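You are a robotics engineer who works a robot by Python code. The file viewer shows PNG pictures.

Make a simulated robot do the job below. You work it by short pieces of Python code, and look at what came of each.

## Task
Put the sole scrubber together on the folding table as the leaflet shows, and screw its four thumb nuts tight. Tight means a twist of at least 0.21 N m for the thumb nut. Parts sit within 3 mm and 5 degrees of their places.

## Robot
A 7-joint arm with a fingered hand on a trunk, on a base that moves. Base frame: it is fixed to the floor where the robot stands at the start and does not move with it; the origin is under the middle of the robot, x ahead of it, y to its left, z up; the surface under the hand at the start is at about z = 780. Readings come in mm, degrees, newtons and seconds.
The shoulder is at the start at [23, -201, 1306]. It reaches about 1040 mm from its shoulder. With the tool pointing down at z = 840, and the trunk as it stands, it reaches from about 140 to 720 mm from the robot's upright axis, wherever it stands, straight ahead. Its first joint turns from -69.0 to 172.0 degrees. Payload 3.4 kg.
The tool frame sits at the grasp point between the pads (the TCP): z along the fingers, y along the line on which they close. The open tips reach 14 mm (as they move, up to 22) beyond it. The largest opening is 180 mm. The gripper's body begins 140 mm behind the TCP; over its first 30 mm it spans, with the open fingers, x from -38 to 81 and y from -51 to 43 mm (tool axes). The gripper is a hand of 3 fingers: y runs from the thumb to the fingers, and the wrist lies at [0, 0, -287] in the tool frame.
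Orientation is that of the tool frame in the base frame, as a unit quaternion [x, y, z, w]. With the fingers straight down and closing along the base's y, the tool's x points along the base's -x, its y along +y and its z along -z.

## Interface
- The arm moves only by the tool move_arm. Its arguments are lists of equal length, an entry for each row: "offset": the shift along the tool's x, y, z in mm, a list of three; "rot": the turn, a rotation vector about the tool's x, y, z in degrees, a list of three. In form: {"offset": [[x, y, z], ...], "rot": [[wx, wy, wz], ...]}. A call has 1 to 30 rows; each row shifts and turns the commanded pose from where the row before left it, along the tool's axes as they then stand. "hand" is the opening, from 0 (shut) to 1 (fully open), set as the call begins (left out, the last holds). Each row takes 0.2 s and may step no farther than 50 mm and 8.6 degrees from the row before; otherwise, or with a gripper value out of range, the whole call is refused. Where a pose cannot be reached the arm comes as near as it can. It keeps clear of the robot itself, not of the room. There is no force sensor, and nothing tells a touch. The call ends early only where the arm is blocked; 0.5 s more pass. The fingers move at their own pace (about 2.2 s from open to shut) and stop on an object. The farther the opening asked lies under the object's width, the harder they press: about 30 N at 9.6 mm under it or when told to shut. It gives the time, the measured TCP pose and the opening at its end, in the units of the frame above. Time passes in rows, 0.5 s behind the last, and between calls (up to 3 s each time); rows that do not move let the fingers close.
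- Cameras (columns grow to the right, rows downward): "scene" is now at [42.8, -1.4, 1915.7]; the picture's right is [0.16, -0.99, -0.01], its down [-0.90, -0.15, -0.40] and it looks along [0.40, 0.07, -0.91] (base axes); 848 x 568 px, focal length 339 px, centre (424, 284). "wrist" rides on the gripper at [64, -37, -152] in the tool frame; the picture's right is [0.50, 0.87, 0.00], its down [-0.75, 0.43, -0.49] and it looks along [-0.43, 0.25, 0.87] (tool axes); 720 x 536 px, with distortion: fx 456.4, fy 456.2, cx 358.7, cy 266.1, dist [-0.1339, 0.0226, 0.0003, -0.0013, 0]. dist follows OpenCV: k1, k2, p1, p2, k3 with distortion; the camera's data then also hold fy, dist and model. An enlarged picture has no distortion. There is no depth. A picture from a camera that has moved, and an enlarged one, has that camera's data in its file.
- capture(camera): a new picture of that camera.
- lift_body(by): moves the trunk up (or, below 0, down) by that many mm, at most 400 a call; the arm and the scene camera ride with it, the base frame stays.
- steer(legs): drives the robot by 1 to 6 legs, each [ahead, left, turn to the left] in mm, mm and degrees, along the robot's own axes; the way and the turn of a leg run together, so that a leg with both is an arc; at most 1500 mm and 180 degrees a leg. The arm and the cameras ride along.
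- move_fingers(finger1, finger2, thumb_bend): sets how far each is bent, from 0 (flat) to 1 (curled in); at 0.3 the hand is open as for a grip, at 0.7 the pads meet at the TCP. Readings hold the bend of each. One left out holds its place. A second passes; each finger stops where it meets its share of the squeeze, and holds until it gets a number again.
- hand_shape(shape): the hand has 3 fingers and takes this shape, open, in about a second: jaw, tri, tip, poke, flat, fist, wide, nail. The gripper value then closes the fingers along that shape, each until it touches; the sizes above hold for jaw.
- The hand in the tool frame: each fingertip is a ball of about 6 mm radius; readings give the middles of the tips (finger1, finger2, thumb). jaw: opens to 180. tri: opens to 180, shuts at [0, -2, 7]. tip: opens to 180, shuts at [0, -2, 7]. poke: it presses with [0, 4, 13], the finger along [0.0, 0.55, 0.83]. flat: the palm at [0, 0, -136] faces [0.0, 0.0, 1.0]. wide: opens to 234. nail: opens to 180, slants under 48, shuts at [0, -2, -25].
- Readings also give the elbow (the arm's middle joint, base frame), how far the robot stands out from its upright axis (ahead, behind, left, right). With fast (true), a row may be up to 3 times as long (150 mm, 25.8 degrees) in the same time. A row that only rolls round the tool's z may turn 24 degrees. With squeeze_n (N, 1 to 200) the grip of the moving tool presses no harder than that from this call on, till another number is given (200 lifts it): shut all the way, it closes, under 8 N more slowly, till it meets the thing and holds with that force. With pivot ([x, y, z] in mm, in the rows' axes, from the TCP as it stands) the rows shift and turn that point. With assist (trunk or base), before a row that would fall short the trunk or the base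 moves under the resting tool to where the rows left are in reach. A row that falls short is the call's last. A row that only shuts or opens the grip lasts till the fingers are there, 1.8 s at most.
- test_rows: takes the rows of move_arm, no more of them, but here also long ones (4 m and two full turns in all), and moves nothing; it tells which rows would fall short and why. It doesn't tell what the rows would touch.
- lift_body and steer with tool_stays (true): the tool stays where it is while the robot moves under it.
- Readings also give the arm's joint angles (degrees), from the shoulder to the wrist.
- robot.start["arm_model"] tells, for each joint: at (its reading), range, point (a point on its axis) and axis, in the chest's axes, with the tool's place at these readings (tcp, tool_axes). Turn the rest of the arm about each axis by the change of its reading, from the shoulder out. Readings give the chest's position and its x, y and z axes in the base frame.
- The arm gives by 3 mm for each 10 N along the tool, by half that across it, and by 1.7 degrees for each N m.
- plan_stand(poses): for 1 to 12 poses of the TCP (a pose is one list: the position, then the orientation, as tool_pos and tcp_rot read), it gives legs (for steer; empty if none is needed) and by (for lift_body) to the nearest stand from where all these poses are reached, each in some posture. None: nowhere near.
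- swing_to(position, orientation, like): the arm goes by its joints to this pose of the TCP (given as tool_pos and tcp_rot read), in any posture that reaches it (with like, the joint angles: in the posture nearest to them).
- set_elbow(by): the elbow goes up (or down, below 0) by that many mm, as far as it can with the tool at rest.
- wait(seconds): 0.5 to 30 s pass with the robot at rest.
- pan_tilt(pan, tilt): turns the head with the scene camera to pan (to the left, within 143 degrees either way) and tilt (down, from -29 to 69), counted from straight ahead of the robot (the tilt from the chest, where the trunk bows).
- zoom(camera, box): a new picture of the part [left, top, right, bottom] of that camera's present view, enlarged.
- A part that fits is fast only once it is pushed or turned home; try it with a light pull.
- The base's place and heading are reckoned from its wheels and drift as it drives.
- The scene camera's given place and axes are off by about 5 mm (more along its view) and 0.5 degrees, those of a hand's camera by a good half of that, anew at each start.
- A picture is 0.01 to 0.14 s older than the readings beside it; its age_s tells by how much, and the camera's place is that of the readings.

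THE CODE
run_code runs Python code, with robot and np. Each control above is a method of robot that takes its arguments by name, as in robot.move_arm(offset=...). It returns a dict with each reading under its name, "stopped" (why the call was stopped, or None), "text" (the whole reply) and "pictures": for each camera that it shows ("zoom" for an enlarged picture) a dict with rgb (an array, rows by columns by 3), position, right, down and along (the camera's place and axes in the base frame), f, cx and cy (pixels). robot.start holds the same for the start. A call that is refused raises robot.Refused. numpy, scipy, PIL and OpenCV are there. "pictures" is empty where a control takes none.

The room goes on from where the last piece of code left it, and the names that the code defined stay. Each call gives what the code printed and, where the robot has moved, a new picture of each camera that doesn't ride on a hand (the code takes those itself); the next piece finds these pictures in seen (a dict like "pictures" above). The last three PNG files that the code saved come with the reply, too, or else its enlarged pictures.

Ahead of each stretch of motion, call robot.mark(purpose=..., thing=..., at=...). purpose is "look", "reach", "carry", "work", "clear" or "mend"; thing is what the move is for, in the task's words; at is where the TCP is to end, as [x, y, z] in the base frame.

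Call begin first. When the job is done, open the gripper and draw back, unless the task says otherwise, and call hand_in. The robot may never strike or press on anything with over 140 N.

Request:
begin()

```text
The code runs in /workdir/runs/start0.
time: 0.0
tool_pos: [347.1, -397.5, 1069.3]
tcp_rot: [0.0, 1.0, 0.0, 0.0]
finger_gap: 179.9
shape: jaw
bend: [0.3, 0.3, 0.3]
fingertips: [[82.3, 47.8, 7.6], [-82.9, 47.8, 7.1], [0.2, -95.8, 7.2]]
joint angles: [48.8, 91.2, -40.2, 118.6, -85.8, 96.7, 118.0]
elbow: [49.3, -584.3, 1316.3]
trunk travel left (down, up): [-412.0, 130.0]
robot x, y, heading: [-0.1, 2.0, 0.2]
stands out: [439.0, 256.0, 238.0, 664.0]
chest position: [5.6, -7.5, 1305.8]
chest axes: [[0.9999, 0.0001, -0.0129], [0.0, 1.0, 0.006], [0.0129, -0.006, 0.9999]]
head pan, tilt: [9.5, 66.2]
at 0 s; pictures: scene
```

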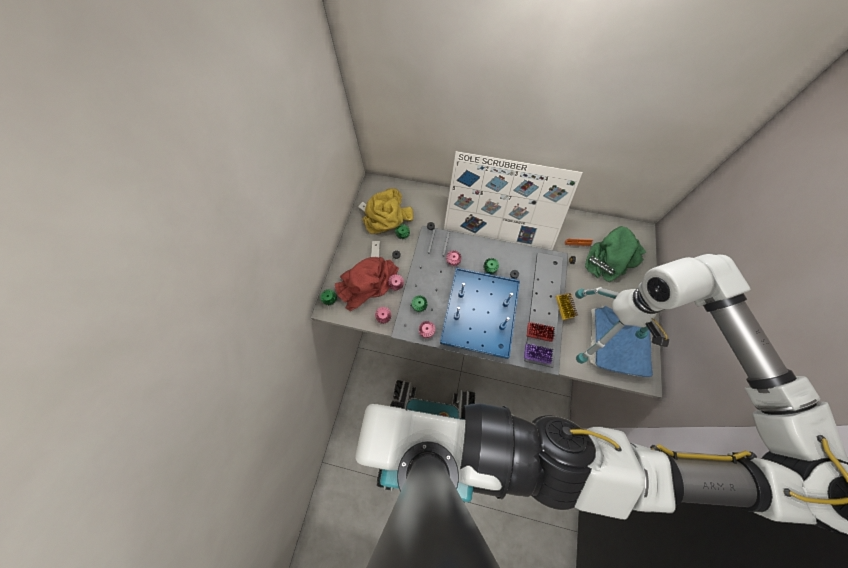

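```python
from PIL import Image
import os
print(os.getcwd())
def sv(p,name):
    Image.fromarray(p['rgb']).save(name)
r=robot.zoom(camera='scene',box=[440,145,590,255]); z1=r['pictures']['zoom']; sv(z1,'leaf.png'); print(z1['rgb'].shape, r['text'])
r=robot.zoom(camera='scene',box=[380,215,600,375]); z2=r['pictures']['zoom']; sv(z2,'parts.png')
print(robot.start.keys())
print(robot.start['arm_model'])
print({k:v for k,v in robot.start['pictures']['scene'].items() if k!='rgb'})
```

```text
/workdir/runs/start0
(568, 848, 3) 5.16 times; it has an f, cx and cy of its own
dict_keys(['stopped', 'text', 'time', 'tool_pos', 'tcp_rot', 'finger_gap', 'shape', 'bend', 'fingertips', 'joint angles', 'elbow', 'trunk travel left (down, up)', 'robot x, y, heading', 'stands out', 'chest position', 'chest axes', 'head pan, tilt', 'pictures', 'arm_model'])
{'at': [48.81, 91.25, -40.21, 118.62, -85.75, 96.65, 117.98], 'range': [[-66.0, 170.0], [-23.0, 147.0], [-147.0, 147.0], [2.0, 144.0], [-164.0, 164.0], [-115.0, 115.0], [-172.0, 172.0]], 'point': [[18.1, -118.3, 1.3], [18.1, -193.2, 1.7], [16.2, -308.6, 4.1], [43.5, -578.3, 14.4], [157.8, -553.5, 31.2], [338.2, -382.1, 59.8], [338.9, -382.7, 4.8]], 'axis': [[-0.0001, -1.0, 0.006], [-0.6575, -0.0044, -0.7534], [-0.0165, -0.9997, 0.0202], [-0.1508, 0.0225, 0.9883], [0.8755, 0.4673, 0.123], [-0.4689, 0.8831, -0.0167], [0.0142, -0.0114, -0.9998]], 'slides': [False, False, False, False, False, False, False], 'tcp': [342.2, -385.4, -227.3], 'tool_axes': [[-0.9999, 0.0, -0.0142], [0.0002, 0.9999, -0.0114], [0.0142, -0.0114, -0.9998]]}
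{'position': array([ 4.2800e+01, -1.4000e+00,  1.9157e+03]), 'right': array([ 0.1646, -0.9863, -0.0061]), 'down': array([-0.9028, -0.1481, -0.4037]), 'along': array([ 0.3973,  0.072 , -0.9149]), 'f': 338.8, 'cx': 424.0, 'cy': 284.0, 'age_s': 0.116}
at 0 s; pictures: leaf.png, parts.png
```

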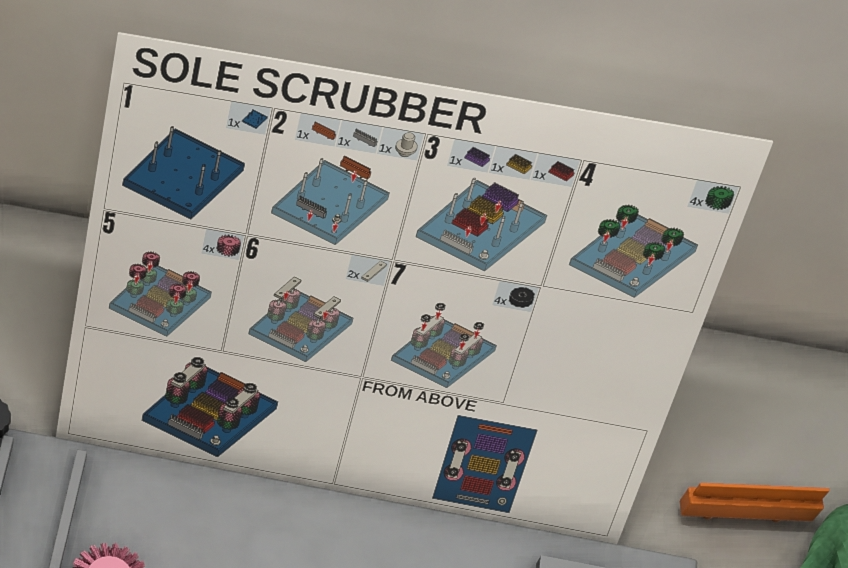

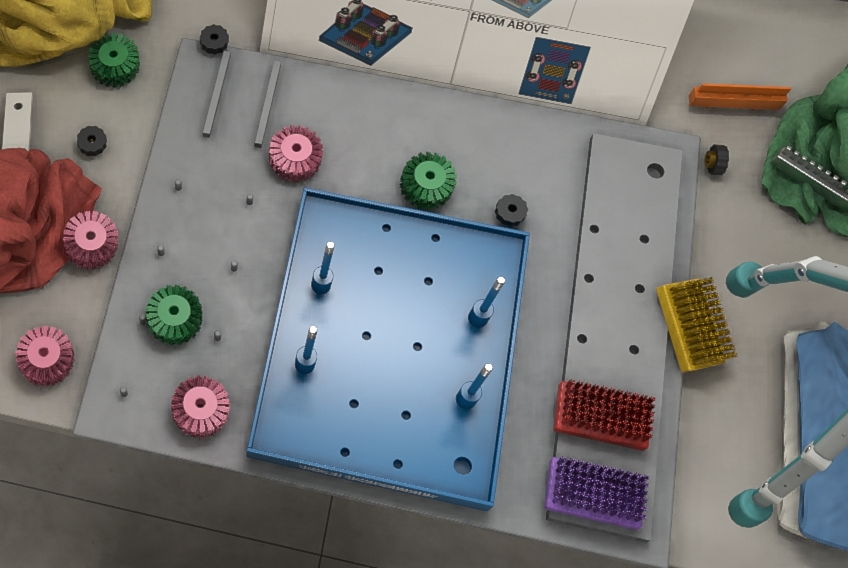

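```python
def zm(box,name,cam='scene'):
    r=robot.zoom(camera=cam,box=box); z=r['pictures']['zoom']; sv(z,name); return z
za=zm([450,155,520,202],'a.png')
zb=zm([505,160,580,210],'b.png')
zc=zm([505,210,550,250],'c.png')
```

```text
at 0 s; pictures: a.png, b.png, c.png
```

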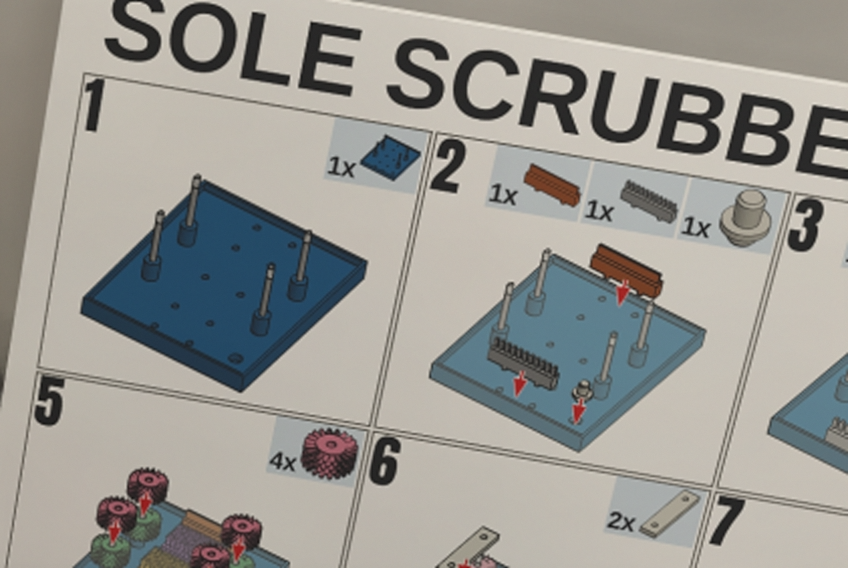

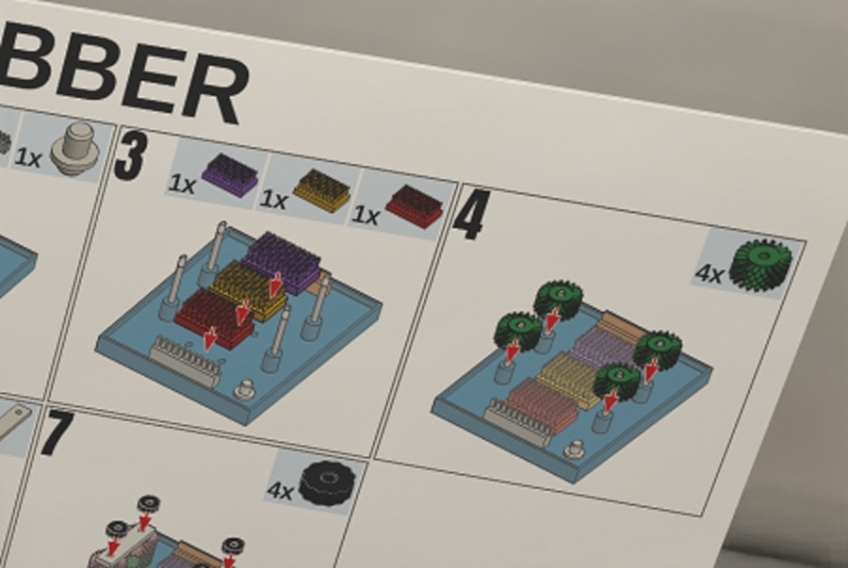

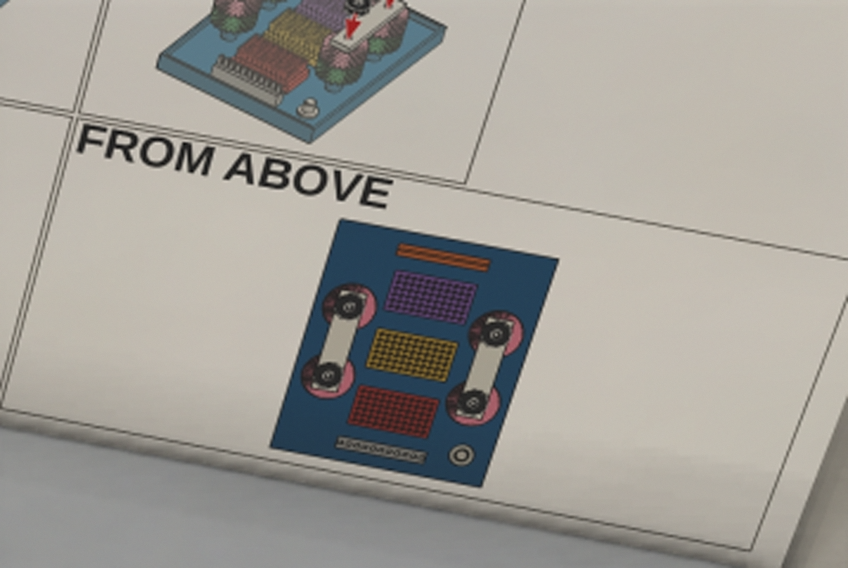

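```python
za=zm([445,188,535,245],'a.png')
zb=zm([310,180,450,340],'b.png')
zc=zm([540,215,680,385],'c.png')
```

```text
at 0 s; pictures: a.png, b.png, c.png
```

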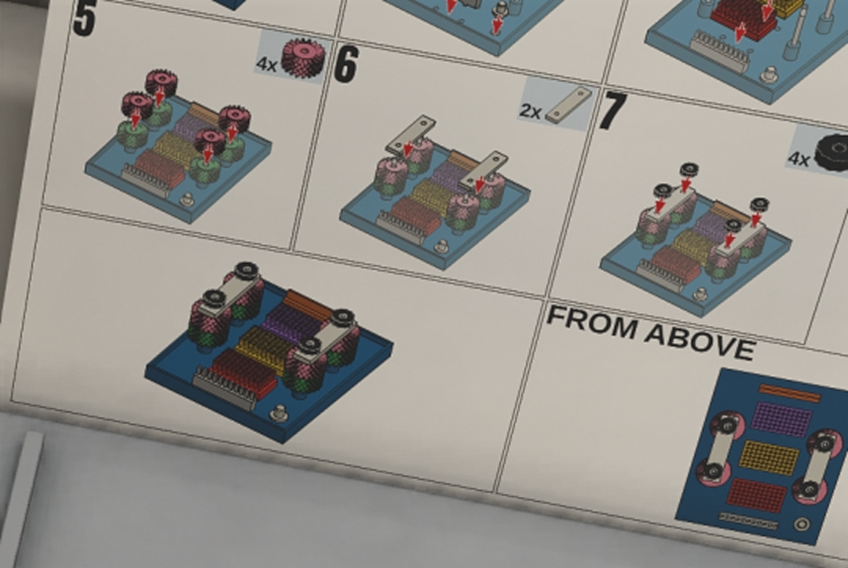

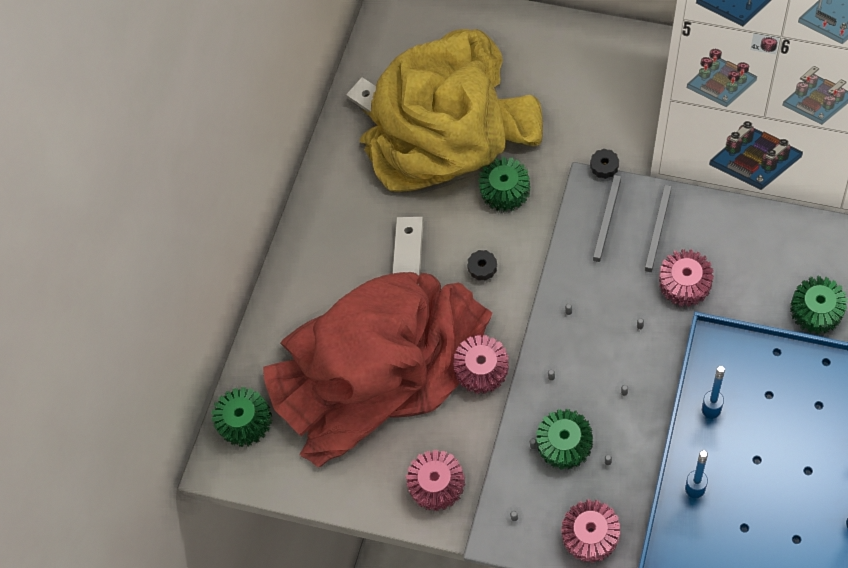

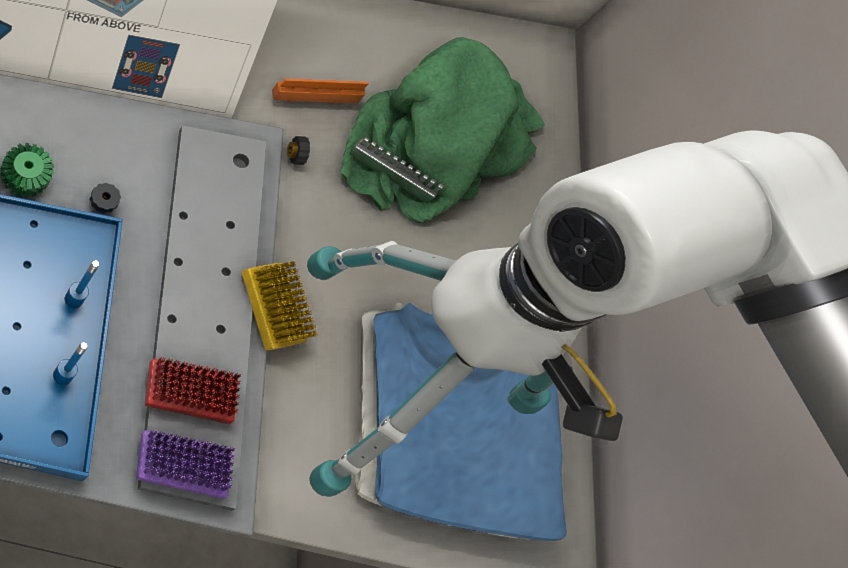

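```python
import time
za=zm([555,220,655,287],'a.png')
zb=zm([515,280,615,370],'b.png')
zc=zm([580,295,680,390],'c.png')
```

```text
at 0 s; pictures: a.png, b.png, c.png
```

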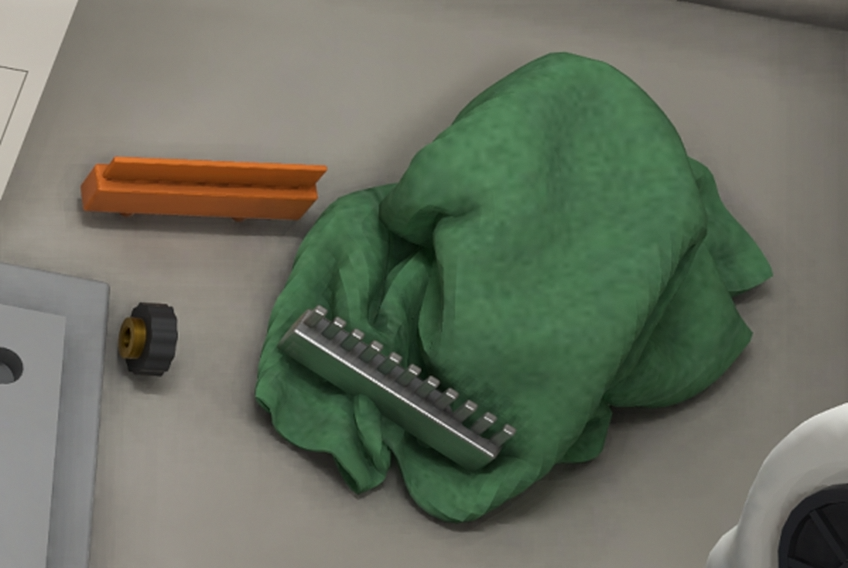

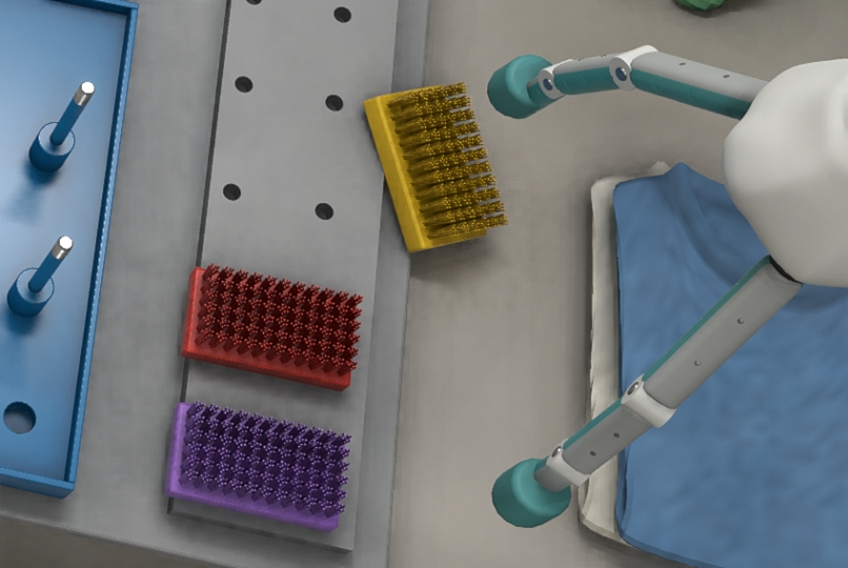

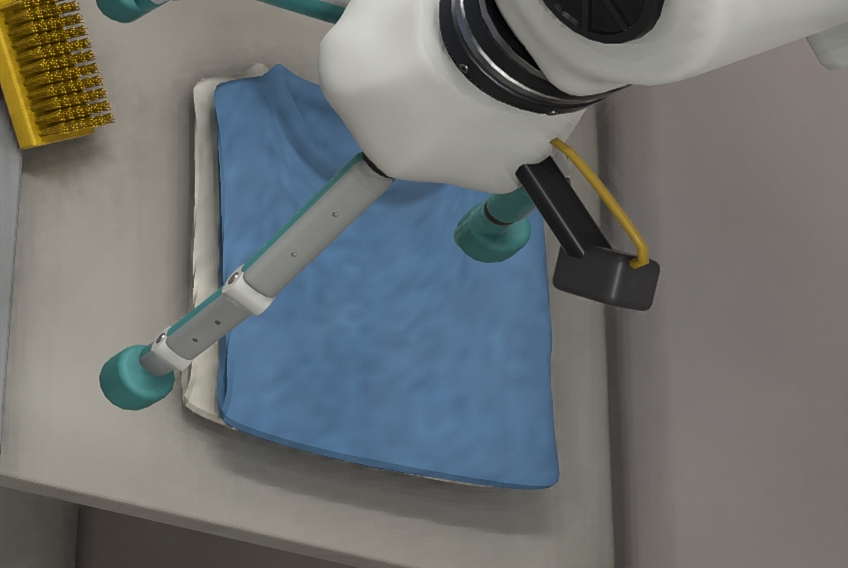

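```python
r=robot.capture(camera='wrist'); w0=r['pictures']['wrist']; sv(w0,'a.png'); print({k:v for k,v in w0.items() if k!='rgb'})
zb=zm([345,180,425,245],'b.png')
zc=zm([320,235,420,325],'c.png')
```

```text
{'position': array([ 282.1, -435.2, 1221. ]), 'right': array([-5.001e-01,  8.659e-01,  7.000e-04]), 'down': array([0.7544, 0.4354, 0.4912]), 'along': array([ 0.425 ,  0.2462, -0.871 ]), 'f': 456.4, 'cx': 358.7, 'cy': 266.1, 'fy': 456.2, 'dist': array([-0.1339,  0.0226,  0.0003, -0.0013,  0.    ]), 'model': 'radial', 'age_s': 0.111}
at 0 s; pictures: a.png, b.png, c.png
```

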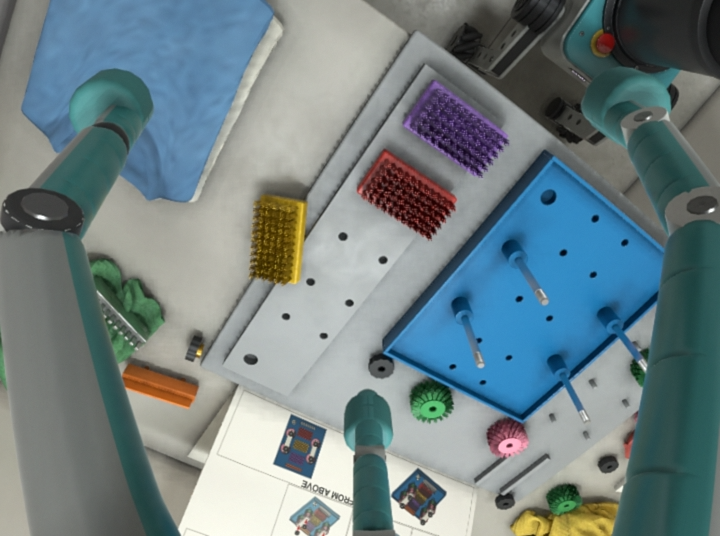

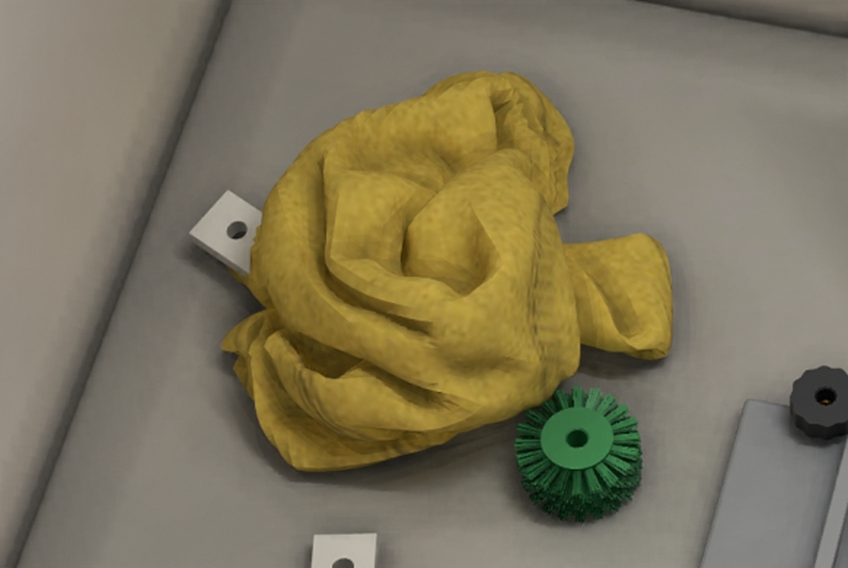

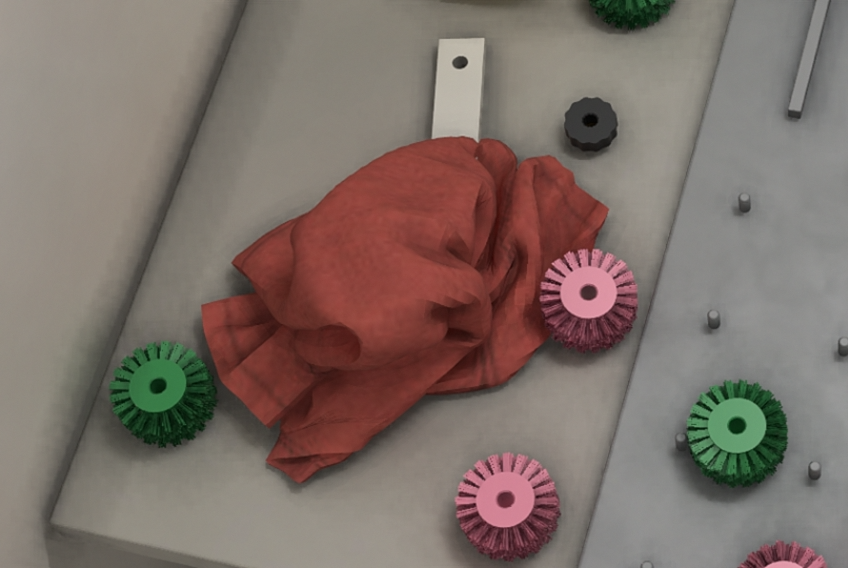

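```python
import cv2
from scipy.spatial.transform import Rotation as Rot
from scipy.optimize import least_squares
def cam_R(p):
    R=np.array([p['right'],p['down'],p['along']],float)
    u,s,vt=np.linalg.svd(R); return u@vt
def ray(p,uv):
    fy=p.get('fy',p['f']) or p['f']
    if p.get('dist') is not None and np.any(np.array(p['dist'])!=0):
        K=np.array([[p['f'],0,p['cx']],[0,fy,p['cy']],[0,0,1]])
        xy=cv2.undistortPointsIter(np.array([[uv]],float),K,np.array(p['dist'],float),None,None,(3,50,1e-9))[0,0]
    else: xy=np.array([(uv[0]-p['cx'])/p['f'],(uv[1]-p['cy'])/fy])
    d=cam_R(p).T@np.array([xy[0],xy[1],1.0]); return np.array(p['position'],float),d/np.linalg.norm(d)
def proj(p,X):
    X=np.atleast_2d(np.array(X,float)); c=(X-np.array(p['position']))@cam_R(p).T
    x=c[:,0]/c[:,2]; y=c[:,1]/c[:,2]
    fy=p.get('fy',p['f']) or p['f']
    if p.get('dist') is not None:
        k1,k2,p1,p2,k3=p['dist']; r2=x*x+y*y; k=1+k1*r2+k2*r2*r2+k3*r2**3
        x,y=x*k+2*p1*x*y+p2*(r2+2*x*x), y*k+p1*(r2+2*y*y)+2*p2*x*y
    o=np.stack([x*p['f']+p['cx'],y*fy+p['cy']],1)
    return o[0] if len(o)==1 else o
def onz(p,uv,z):
    o,d=ray(p,uv); return o+d*(z-o[2])/d[2]
def tri(*obs):
    A=np.zeros((3,3));b=np.zeros(3);rs=[]
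    for p,uv in obs:
        o,d=ray(p,uv); M=np.eye(3)-np.outer(d,d); A+=M;b+=M@o; rs.append((o,M))
    X=np.linalg.solve(A,b); return X,[round(float(np.linalg.norm(M@(X-o))),2) for o,M in rs]
np.set_printoptions(precision=2,suppress=True,linewidth=150)
wa=zm([10,0,310,230],'a.png','wrist')
wb=zm([80,240,260,420],'b.png','wrist')
wc=zm([370,140,680,440],'c.png','wrist')
print({k:v for k,v in wc.items() if k!='rgb'}, wc['rgb'].shape)
```

```text
{'position': array([ 282.1, -435.2, 1221. ]), 'right': array([-0.5 ,  0.87,  0.  ]), 'down': array([0.75, 0.44, 0.49]), 'along': array([ 0.42,  0.25, -0.87]), 'f': 748.5, 'cx': 59.8, 'cy': 225.7, 'age_s': 0.111} (540, 720, 3)
at 0 s; pictures: a.png, b.png, c.png
```

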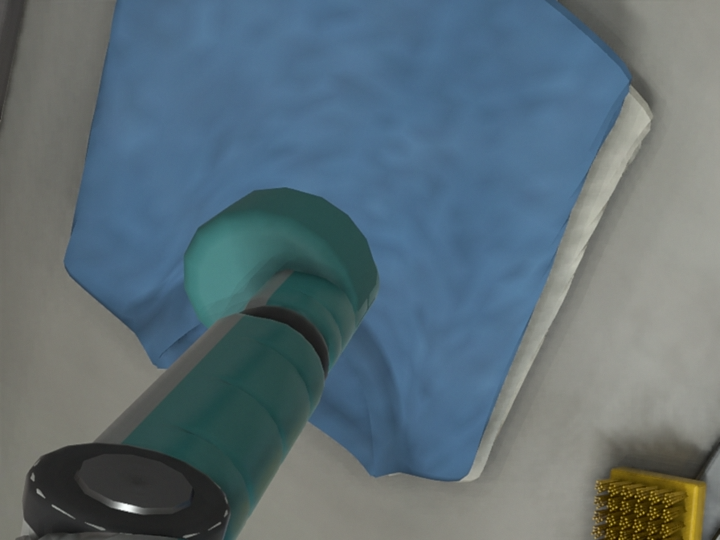

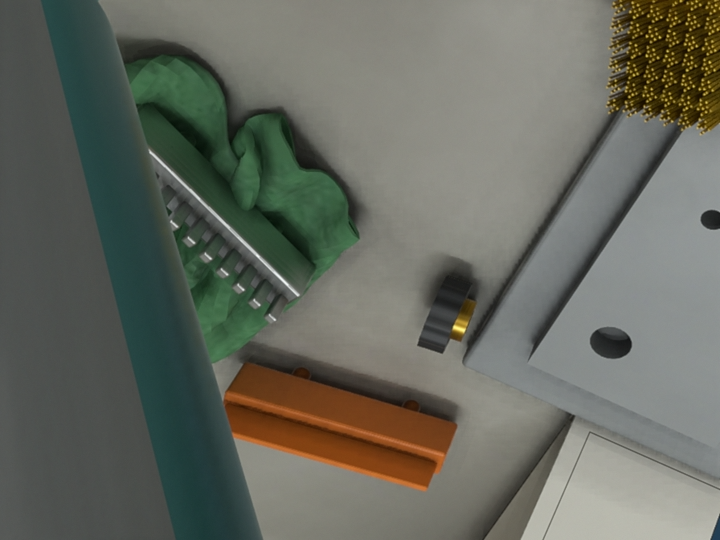

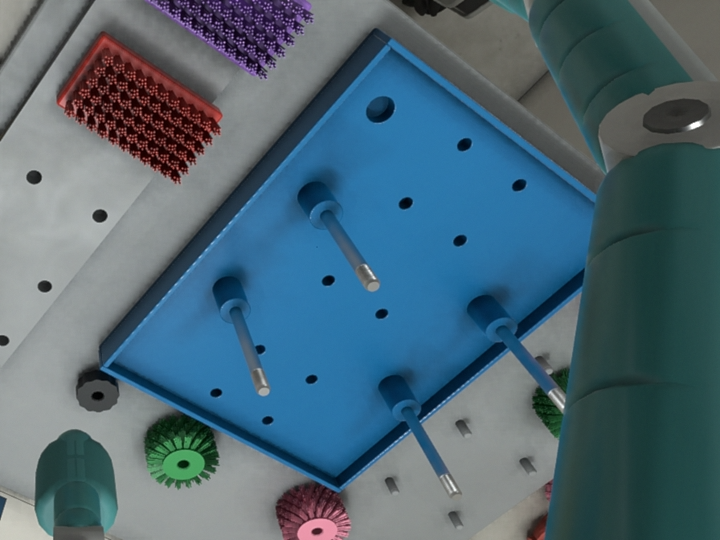

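```python
sT=zm([410,265,551,359.5],'a.png')
wT=zm([380,150,670,430],'b.png','wrist')
def blobs(p,thr=0.55,amin=20,amax=900,k=31):
    g=cv2.cvtColor(p['rgb'],cv2.COLOR_RGB2GRAY).astype(np.float32)
    g=p['rgb'].max(2).astype(np.float32)
    bg=cv2.medianBlur(g.astype(np.uint8),k).astype(np.float32)
    m=(g<bg*thr).astype(np.uint8)
    n,l,s,c=cv2.connectedComponentsWithStats(m)
    return [(np.round(c[i],1).tolist(),int(s[i,4]),int(s[i,2]),int(s[i,3])) for i in range(1,n) if amin<=s[i,4]<=amax and 0.5<s[i,2]/s[i,3]<2]
for b in blobs(sT,0.6,k=61): print(b)
print()
for b in blobs(wT,0.6,k=61): print(b)
```

```text
([524.3, 12.2], 42, 16, 10)
([64.0, 16.7], 102, 12, 13)
([466.7, 18.2], 26, 10, 8)
([184.8, 41.0], 114, 11, 16)
([630.1, 51.5], 173, 16, 14)
([416.9, 84.9], 152, 15, 13)
([768.5, 86.7], 183, 16, 15)
([500.1, 101.9], 156, 15, 13)
([34.6, 128.0], 111, 12, 15)
([158.3, 153.8], 108, 11, 14)
([403.5, 157.5], 166, 16, 14)
([759.4, 170.1], 194, 16, 15)
([487.9, 175.1], 165, 15, 15)
([604.7, 188.9], 108, 22, 33)
([843.0, 187.6], 128, 10, 15)
([45.3, 193.2], 65, 9, 14)
([34.7, 198.3], 58, 12, 12)
([25.8, 206.1], 55, 15, 10)
([582.3, 222.1], 198, 18, 26)
([57.5, 224.7], 200, 16, 16)
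([569.4, 245.8], 858, 38, 45)
([13.9, 245.8], 231, 34, 25)
([70.0, 258.2], 44, 10, 16)
([383.1, 267.4], 176, 15, 14)
([130.1, 272.3], 109, 11, 16)
([748.1, 272.5], 210, 17, 16)
([469.5, 285.7], 179, 16, 15)
([836.0, 291.0], 209, 17, 15)
([275.3, 327.6], 813, 36, 43)
([582.3, 333.2], 112, 25, 27)
([94.0, 348.4], 42, 6, 11)
([82.8, 351.9], 37, 7, 12)
([765.8, 363.1], 103, 12, 23)
([73.8, 359.9], 41, 11, 11)
([547.1, 384.9], 541, 34, 45)
([561.1, 364.3], 104, 18, 16)
([780.1, 360.8], 60, 9, 12)
([793.4, 364.5], 63, 10, 16)
([66.5, 368.7], 44, 15, 9)
([778.4, 373.8], 45, 9, 14)
([834.4, 372.3], 51, 10, 9)
([102.0, 381.5], 212, 17, 16)
([362.0, 382.4], 184, 15, 15)
([791.8, 377.7], 29, 8, 8)
([749.6, 380.2], 34, 8, 7)
([776.9, 387.0], 26, 9, 5)
([68.9, 389.7], 23, 10, 7)
([450.1, 401.9], 190, 16, 15)
([775.8, 399.7], 20, 7, 6)
([71.7, 400.5], 26, 10, 7)
([56.3, 413.4], 90, 14, 22)
([120.7, 411.6], 26, 8, 13)
([787.9, 415.2], 21, 6, 10)
([346.7, 464.6], 192, 16, 16)
([547.6, 483.0], 425, 31, 26)
([436.3, 484.6], 194, 16, 16)
([752.2, 490.1], 75, 12, 17)
([766.3, 492.6], 71, 12, 15)
([778.8, 501.3], 114, 14, 26)
([806.9, 507.5], 117, 14, 23)
([750.3, 504.3], 38, 10, 9)
([821.9, 504.9], 68, 13, 13)
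([764.9, 505.9], 36, 9, 7)
([835.6, 507.7], 60, 12, 10)
([820.4, 518.7], 39, 8, 12)
([716.7, 539.0], 28, 8, 9)
([690.1, 565.5], 26, 7, 5)

([2.0, 4.5], 55, 7, 13)
([28.8, 44.5], 664, 63, 94)
([294.5, 6.7], 37, 11, 11)
([279.4, 8.1], 25, 6, 7)
([250.3, 15.5], 21, 7, 8)
([283.9, 18.3], 52, 14, 12)
([265.1, 21.7], 68, 13, 12)
([66.8, 34.7], 88, 22, 31)
([274.2, 30.3], 52, 11, 12)
([92.7, 54.7], 78, 10, 14)
([73.7, 52.5], 24, 5, 7)
([43.2, 69.9], 90, 17, 28)
([104.5, 62.7], 70, 9, 14)
([549.2, 72.3], 53, 31, 31)
([84.6, 66.0], 69, 9, 13)
([116.6, 70.7], 66, 10, 12)
([96.6, 74.3], 65, 9, 10)
([57.9, 79.3], 63, 9, 16)
([68.3, 89.7], 225, 25, 37)
([128.2, 78.8], 72, 10, 14)
([108.1, 82.2], 68, 9, 12)
([326.7, 95.0], 173, 36, 42)
([88.4, 85.7], 67, 9, 11)
([170.5, 106.6], 442, 67, 52)
([200.2, 85.4], 34, 11, 7)
([155.5, 113.3], 494, 79, 59)
([385.3, 97.5], 611, 30, 27)
([100.2, 93.5], 64, 10, 12)
([80.4, 96.9], 69, 10, 11)
([111.6, 101.1], 66, 9, 10)
([87.6, 111.5], 164, 18, 28)
([193.2, 105.3], 67, 11, 14)
([72.6, 108.5], 72, 10, 14)
([135.8, 135.3], 638, 78, 60)
([123.1, 108.6], 62, 10, 11)
([204.9, 113.0], 85, 13, 16)
([159.5, 132.4], 363, 56, 44)
([95.7, 122.9], 76, 9, 15)
([296.4, 129.4], 68, 22, 22)
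([475.4, 134.7], 163, 16, 14)
([141.0, 152.8], 472, 55, 42)
([11.2, 170.1], 194, 17, 15)
([534.6, 178.6], 140, 14, 12)
([308.7, 186.1], 460, 31, 29)
([412.1, 198.0], 145, 15, 13)
([82.2, 211.6], 175, 16, 14)
([470.6, 238.3], 127, 14, 12)
([368.5, 275.1], 133, 23, 20)
([219.0, 287.9], 645, 32, 35)
([328.6, 281.4], 114, 14, 11)
([22.7, 287.7], 148, 15, 13)
([492.9, 306.2], 405, 31, 22)
([229.4, 312.6], 49, 12, 7)
([386.0, 317.4], 104, 13, 10)
([255.1, 355.7], 79, 11, 10)
([558.0, 366.5], 59, 12, 8)
([578.1, 384.2], 170, 20, 18)
([250.9, 385.3], 73, 9, 14)
([397.8, 392.3], 442, 34, 21)
([310.5, 388.0], 88, 12, 9)
([559.7, 416.2], 560, 27, 44)
([207.4, 402.8], 89, 12, 10)
([263.0, 432.4], 80, 12, 9)
([472.6, 437.7], 122, 14, 13)
([43.1, 470.4], 631, 82, 84)
([541.8, 477.8], 102, 16, 12)
([172.1, 479.9], 86, 13, 9)
([194.6, 491.1], 47, 10, 8)
([156.6, 497.6], 33, 8, 8)
([395.7, 499.7], 111, 13, 14)
([311.4, 503.9], 110, 21, 13)
([283.5, 521.0], 431, 29, 37)
([333.7, 515.7], 316, 32, 26)
([464.3, 534.9], 93, 13, 9)
([558.9, 537.4], 29, 8, 5)
at 0 s; pictures: a.png, b.png
```

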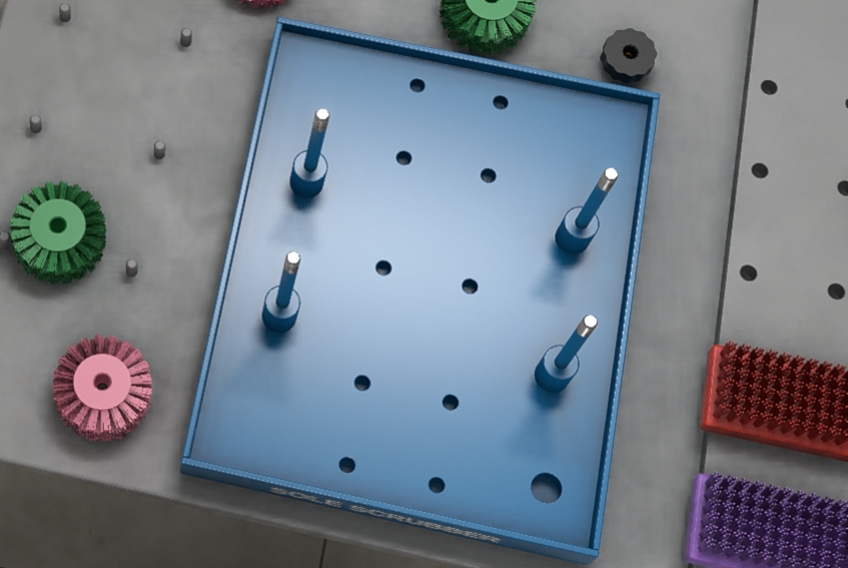

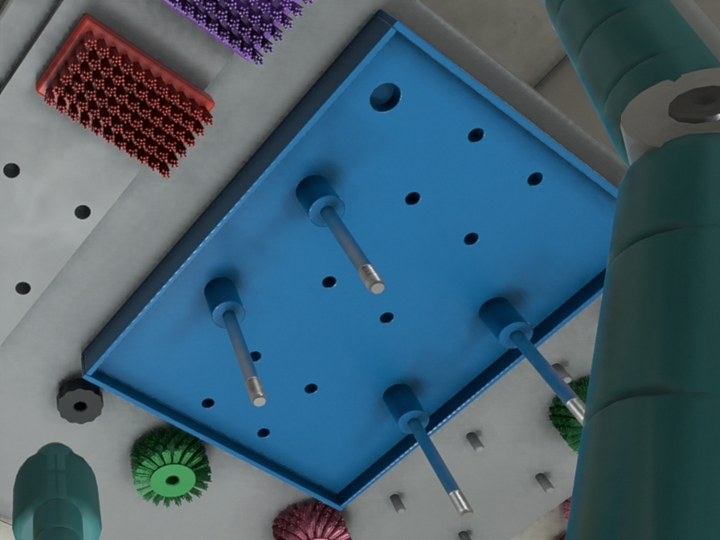

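```python
corr={ # scene zoom, wrist zoom
'sqL':((416.9,84.9),(263.0,432.4)),'sqR':((500.1,101.9),(207.4,402.8)),
'puL':((403.5,157.5),(310.5,388.0)),
'yeL':((383.1,267.4),(386.0,317.4)),'yeR':((469.5,285.7),(328.6,281.4)),
'reL':((362.0,382.4),(470.6,238.3)),'reR':((450.1,401.9),(412.1,198.0)),
'coL':((346.7,464.6),(534.6,178.6)),'coR':((436.3,484.6),(475.4,134.7)),
'plug':((546.0,487.5),(385.3,97.5)),
'h1':((748.1,272.5),(82.2,211.6)),'h2':((836.0,291.0),(11.2,170.1)),'h3':((759.4,170.1),(22.7,287.7)),
'stFL':((322,114.5),(465,511)),'stFR':((611.5,174.5),(260.5,401)),'stNR':((590.5,321.5),(376.5,287)),
'nut3':((630.1,51.5),(81,406)),
}
for k,(a,b) in corr.items():
    X,e=tri((sT,a),(wT,b)); print(k,X,e)
```

```text
sqL [ 560.06 -104.41  813.09] [11.32, 11.32]
sqR [ 556.89 -153.73  813.63] [11.2, 11.2]
puL [ 511.98 -102.07  814.19] [11.12, 11.12]
yeL [442.46 -98.64 815.59] [10.65, 10.65]
yeR [ 439.01 -147.98  816.85] [10.66, 10.66]
reL [373.35 -95.31 816.97] [10.17, 10.17]
reR [ 369.95 -144.53  818.45] [9.98, 9.98]
coL [326.25 -92.84 817.59] [9.69, 9.69]
coR [ 323.   -142.11  819.27] [9.5, 9.5]
plug [ 330.66 -200.48  822.  ] [9.22, 9.22]
h1 [ 473.   -302.41  815.69] [10.68, 10.68]
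h2 [ 469.38 -351.17  817.4 ] [10.54, 10.54]
h3 [ 539.09 -306.08  811.38] [11.07, 11.07]
stFL [487.75 -47.24 910.13] [11.27, 11.27]
stFR [ 476.37 -201.23  915.62] [10.6, 10.6]
stNR [ 393.59 -197.44  916.77] [9.86, 9.86]
nut3 [ 602.44 -226.16  813.04] [11.64, 11.64]
at 0 s; pictures: none, as the robot has not moved
```

```python
s0=robot.start['pictures']['scene']
for n,uv in dict(FL=(366,172),NL=(311,318),FR=(658,222),NR=(662,397)).items(): print(n,onz(s0,uv,780))
for n,uv in dict(wallfloorR=(572,400),wallfloorR2=(576,560),wallfloorL=(290,565),wallfloorL2=(357,345)).items(): print(n,onz(s0,uv,0))
ft=np.array(robot.start['fingertips']); R0=Rot.from_quat(robot.start['tcp_rot']); P0=np.array(robot.start['tool_pos'])
W=R0.apply(ft)+P0; print(W); print(proj(s0,W)); print(proj(w0,W))
za=zm([560,380,848,568],'a.png')
zb=zm([570,275,680,370],'b.png')
for q in proj(zb,W): cv2.circle(zb['rgb'],(int(q[0]),int(q[1])),3,(255,0,0),-1)
sv(zb,'b.png')
zc=zm([300,370,440,480],'c.png','wrist')
for q in proj(zc,W): cv2.circle(zc['rgb'],(int(q[0]),int(q[1])),3,(255,0,0),-1)
sv(zc,'c.png')
```

```text
FL [1014.34  420.37  780.  ]
NL [342.76 458.54 780.  ]
FR [ 951.36 -783.62  780.  ]
NR [ 271.04 -723.8   780.  ]
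wallfloorR [ 333.26 -744.64    0.  ]
wallfloorR2 [-363.46 -756.33    0.  ]
wallfloorL [-597.06  519.62    0.  ]
wallfloorL2 [435.5  465.44   0.  ]
[[ 264.8 -349.7 1061.7]
 [ 430.  -349.7 1062.2]
 [ 346.9 -493.3 1062.1]]
[[578.6  362.61]
 [577.65 301.35]
 [635.36 339.9 ]]
[[592.37 113.05]
 [358.54 409.54]
 [122.09 110.83]]
at 0 s; pictures: a.png, b.png, c.png
```

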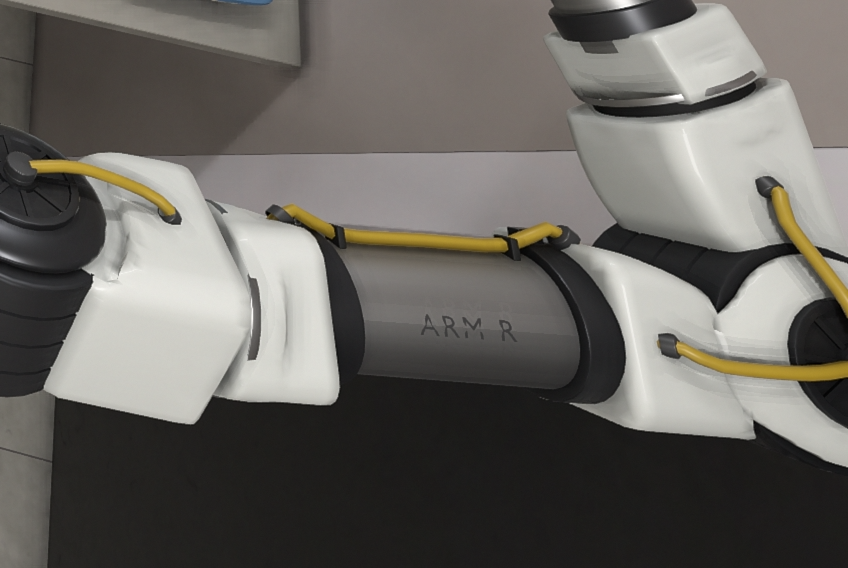

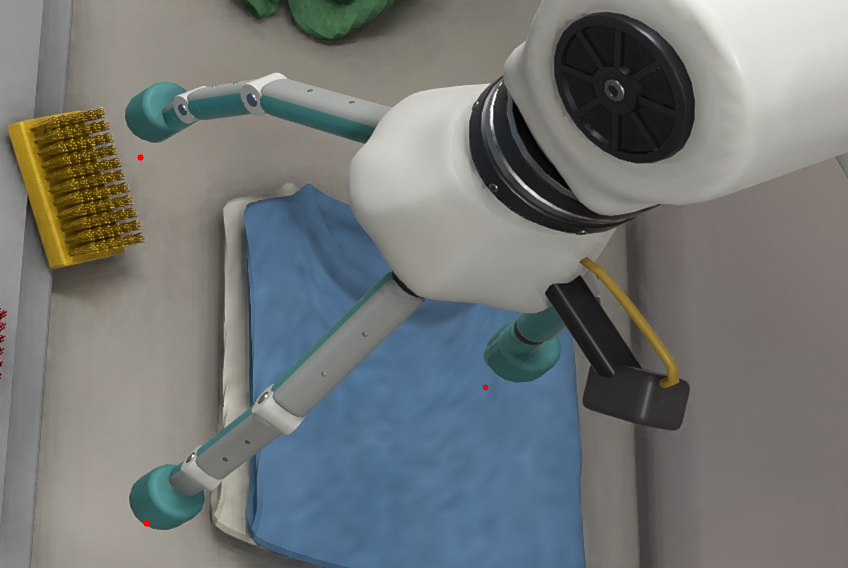

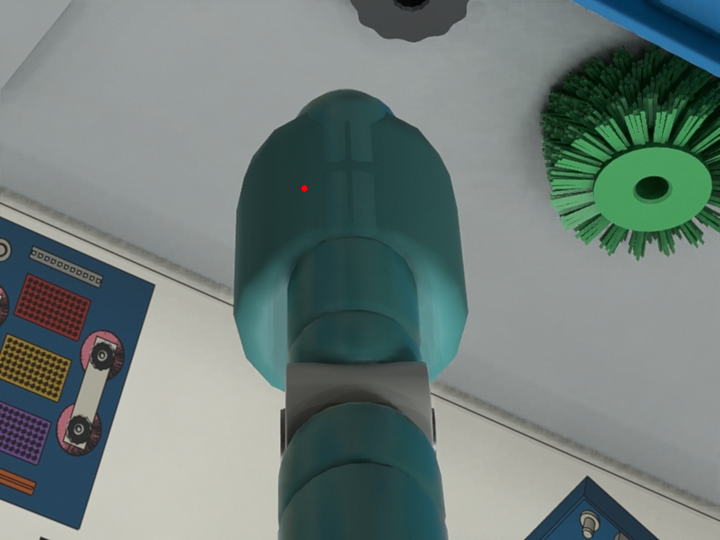

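```python
def big(p,k=1.0): return cv2.resize(p['rgb'],None,fx=k,fy=k,interpolation=cv2.INTER_CUBIC)
sQ=zm([558,230,600,258],'a.png')
wQ=zm([110,345,210,420],'b.png','wrist')
wC=zm([80,280,173,350],'c.png','wrist')
```

```text
at 0 s; pictures: a.png, b.png, c.png
```

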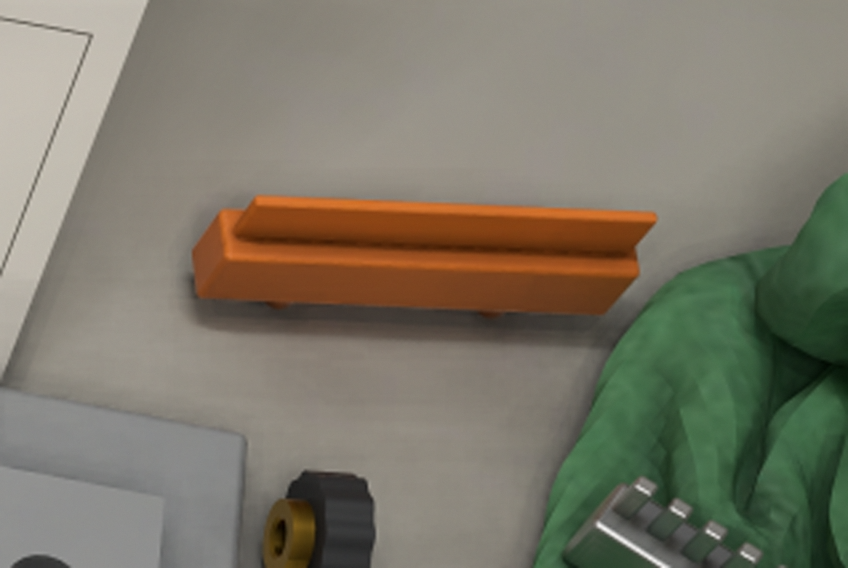

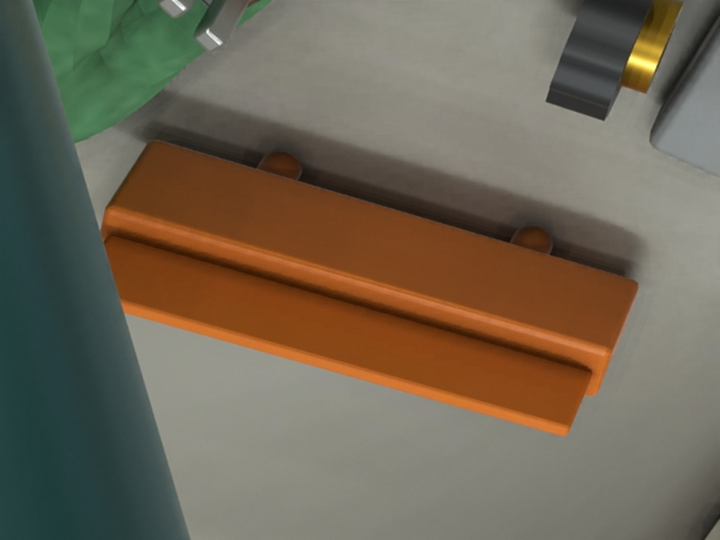

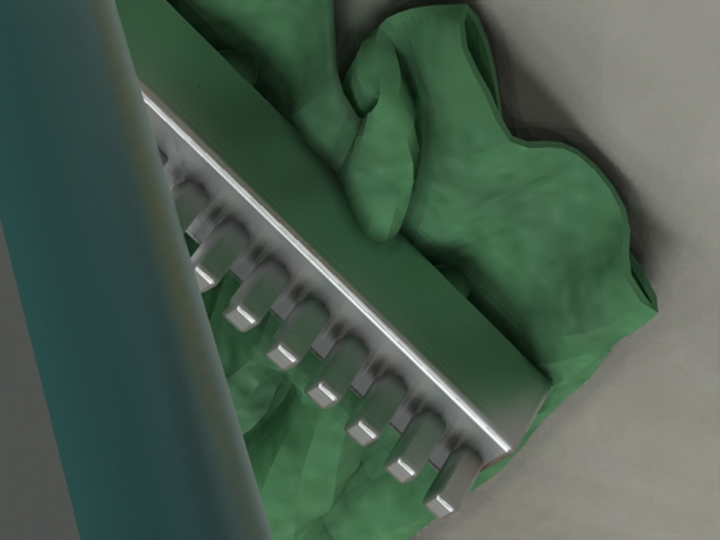

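```python
OBS=[]  # (camera, picture, view id, point name, uv, sigma px)
def add(cam,p,vid,name,uv,s=0.7): OBS.append((cam,{k:v for k,v in p.items() if k!='rgb'},vid,name,tuple(uv),s))
for k,(a,b) in corr.items():
    s=1.5 if k.startswith('st') or k in('nut3','plug') else 0.6
    add('scene',sT,'s0',k,a,s); add('wrist',wT,'w0',k,b,s)
add('scene',sT,'s0','puR',(487.9,175.1)); add('scene',sT,'s0','stNL',(293,258),1.5)
sq={'sqA':((200,297),(637,283)),'sqB':((604,314),(152,140)),'sqC':((228,258),(611,350)),'sqD':((637,275),(107,207)),'sqE':((256,198),(570,433))}
for k,(a,b) in sq.items():
    add('scene',sQ,'s0',k,a,3); add('wrist',wQ,'w0',k,b,3)
CAL={'scene':np.zeros(6),'wrist':np.zeros(6)}
def fix(p,cam,c=None,extra=None):
    c=CAL[cam] if c is None else c
    if extra is not None: c=c+extra
    R=cam_R(p); q=dict(p); q['position']=np.array(p['position'],float)+R.T@c[:3]
    R2=Rot.from_rotvec(np.radians(c[3:])).as_matrix()@R
    q['right'],q['down'],q['along']=R2; return q
def BA(OBS,extra_res=None,vn=(0.3,0.05),verbose=True,init=None):
    names=sorted({o[3] for o in OBS if sum(1 for x in OBS if x[3]==o[3])>1})
    obs=[o for o in OBS if o[3] in names]
    vids=sorted({o[2] for o in obs})
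    X0=[tri(*[(fix(o[1],o[0]),o[4]) for o in obs if o[3]==n])[0] for n in names]
    x0=np.r_[CAL['scene'],CAL['wrist'],np.zeros(6*len(vids)),np.ravel(X0)]
    groups={}
    for o in obs: groups.setdefault((o[0],o[2],o[1]['f'],o[1]['cx'],o[1]['cy']),[]).append(o)
    G=[(k[0],vids.index(k[1]),g[0][1],[names.index(o[3]) for o in g],np.array([o[4] for o in g]),np.array([o[5] for o in g])) for k,g in groups.items()]
    nv=len(vids)
    def res(x):
        C={'scene':x[:6],'wrist':x[6:12]}; V=x[12:12+6*nv].reshape(-1,6); X=x[12+6*nv:].reshape(-1,3)
        r=[C['scene']/[5,5,10,.5,.5,.5],C['wrist']/[3,3,4,.3,.3,.3],(V/([vn[0]]*3+[vn[1]]*3)).ravel()]
        for cam,vi,p,idx,uv,s in G:
            r.append(((np.atleast_2d(proj(fix(p,cam,C[cam],V[vi]),X[idx]))-uv)/s[:,None]).ravel())
        if extra_res: r.append(extra_res(dict(zip(names,X)),C))
        return np.concatenate(r)
    so=least_squares(res,x0,loss='soft_l1',f_scale=2.0)
    x=so.x; CAL['scene']=x[:6]; CAL['wrist']=x[6:12]
    P=dict(zip(names,x[12+6*nv:].reshape(-1,3))); V=dict(zip(vids,x[12:12+6*nv].reshape(-1,6)))
    cov=np.linalg.pinv(so.jac.T@so.jac); sd=np.sqrt(np.diag(cov))
    if verbose:
        print('cost',so.cost,'n',len(so.fun)); print('CAL',CAL,'sd',sd[:12])
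    return P,V,dict(zip(names,sd[12+6*nv:].reshape(-1,3)))
HOLES=['sqL','sqR','puL','puR','yeL','yeR','reL','reR','coL','coR','plug']
def flat(P,C):
    z=np.array([P[k][2] for k in HOLES if k in P]); r=list((z-z.mean())/0.2)
    zs=[P[k][2] for k in ('stFL','stFR','stNR','stNL') if k in P]; r+=list((np.array(zs)-np.mean(zs))/0.3)
    return np.array(r)
P,V,SD=BA(OBS,flat)
for k in P: print(k,P[k],SD[k])
```

```text
cost 6.201191938368794 n 125
CAL {'scene': array([-1.9 ,  5.32,  1.85,  0.56,  0.36, -0.12]), 'wrist': array([-1.18,  1.45, -0.28,  0.18, -0.25, -0.29])} sd [4.6  4.73 8.16 0.26 0.25 0.28 2.97 2.99 3.83 0.17 0.23 0.26]
coL [320.05 -84.39 809.48] [3.81 4.62 6.32]
coR [ 316.94 -133.81  809.47] [3.71 4.28 6.32]
h1 [ 468.27 -297.14  805.86] [4.33 3.73 6.48]
h2 [ 465.12 -346.52  806.  ] [4.32 3.65 6.55]
h3 [ 532.52 -301.17  805.88] [4.81 3.83 6.5 ]
nut3 [ 594.42 -221.57  810.39] [5.47 4.24 6.66]
plug [ 325.09 -192.61  809.49] [3.69 3.98 6.32]
puL [505.84 -96.12 809.48] [4.75 4.72 6.32]
reL [367.53 -87.43 809.48] [3.96 4.63 6.32]
reR [ 364.35 -136.8   809.47] [3.87 4.29 6.32]
sqA [ 752.11 -403.06  794.5 ] [7.12 4.32 6.95]
sqB [ 762.35 -495.9   794.32] [7.41 4.58 7.13]
sqC [ 752.07 -402.83  812.13] [7.04 4.29 6.73]
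sqD [ 762.85 -496.06  811.89] [7.32 4.55 6.89]
sqE [ 759.14 -403.45  827.34] [7.04 4.28 6.55]
sqL [553.31 -99.11 809.48] [5.11 4.78 6.32]
sqR [ 550.21 -148.49  809.49] [5.02 4.46 6.32]
stFL [481.11 -42.57 908.96] [4.52 4.92 5.47]
stFR [ 471.34 -195.81  909.17] [4.23 3.89 5.47]
stNR [ 388.6  -190.96  909.11] [3.76 3.8  5.47]
yeL [436.73 -91.74 809.47] [4.3  4.67 6.32]
yeR [ 433.57 -141.17  809.48] [4.2  4.33 6.32]
at 0 s; pictures: none, as the robot has not moved
```

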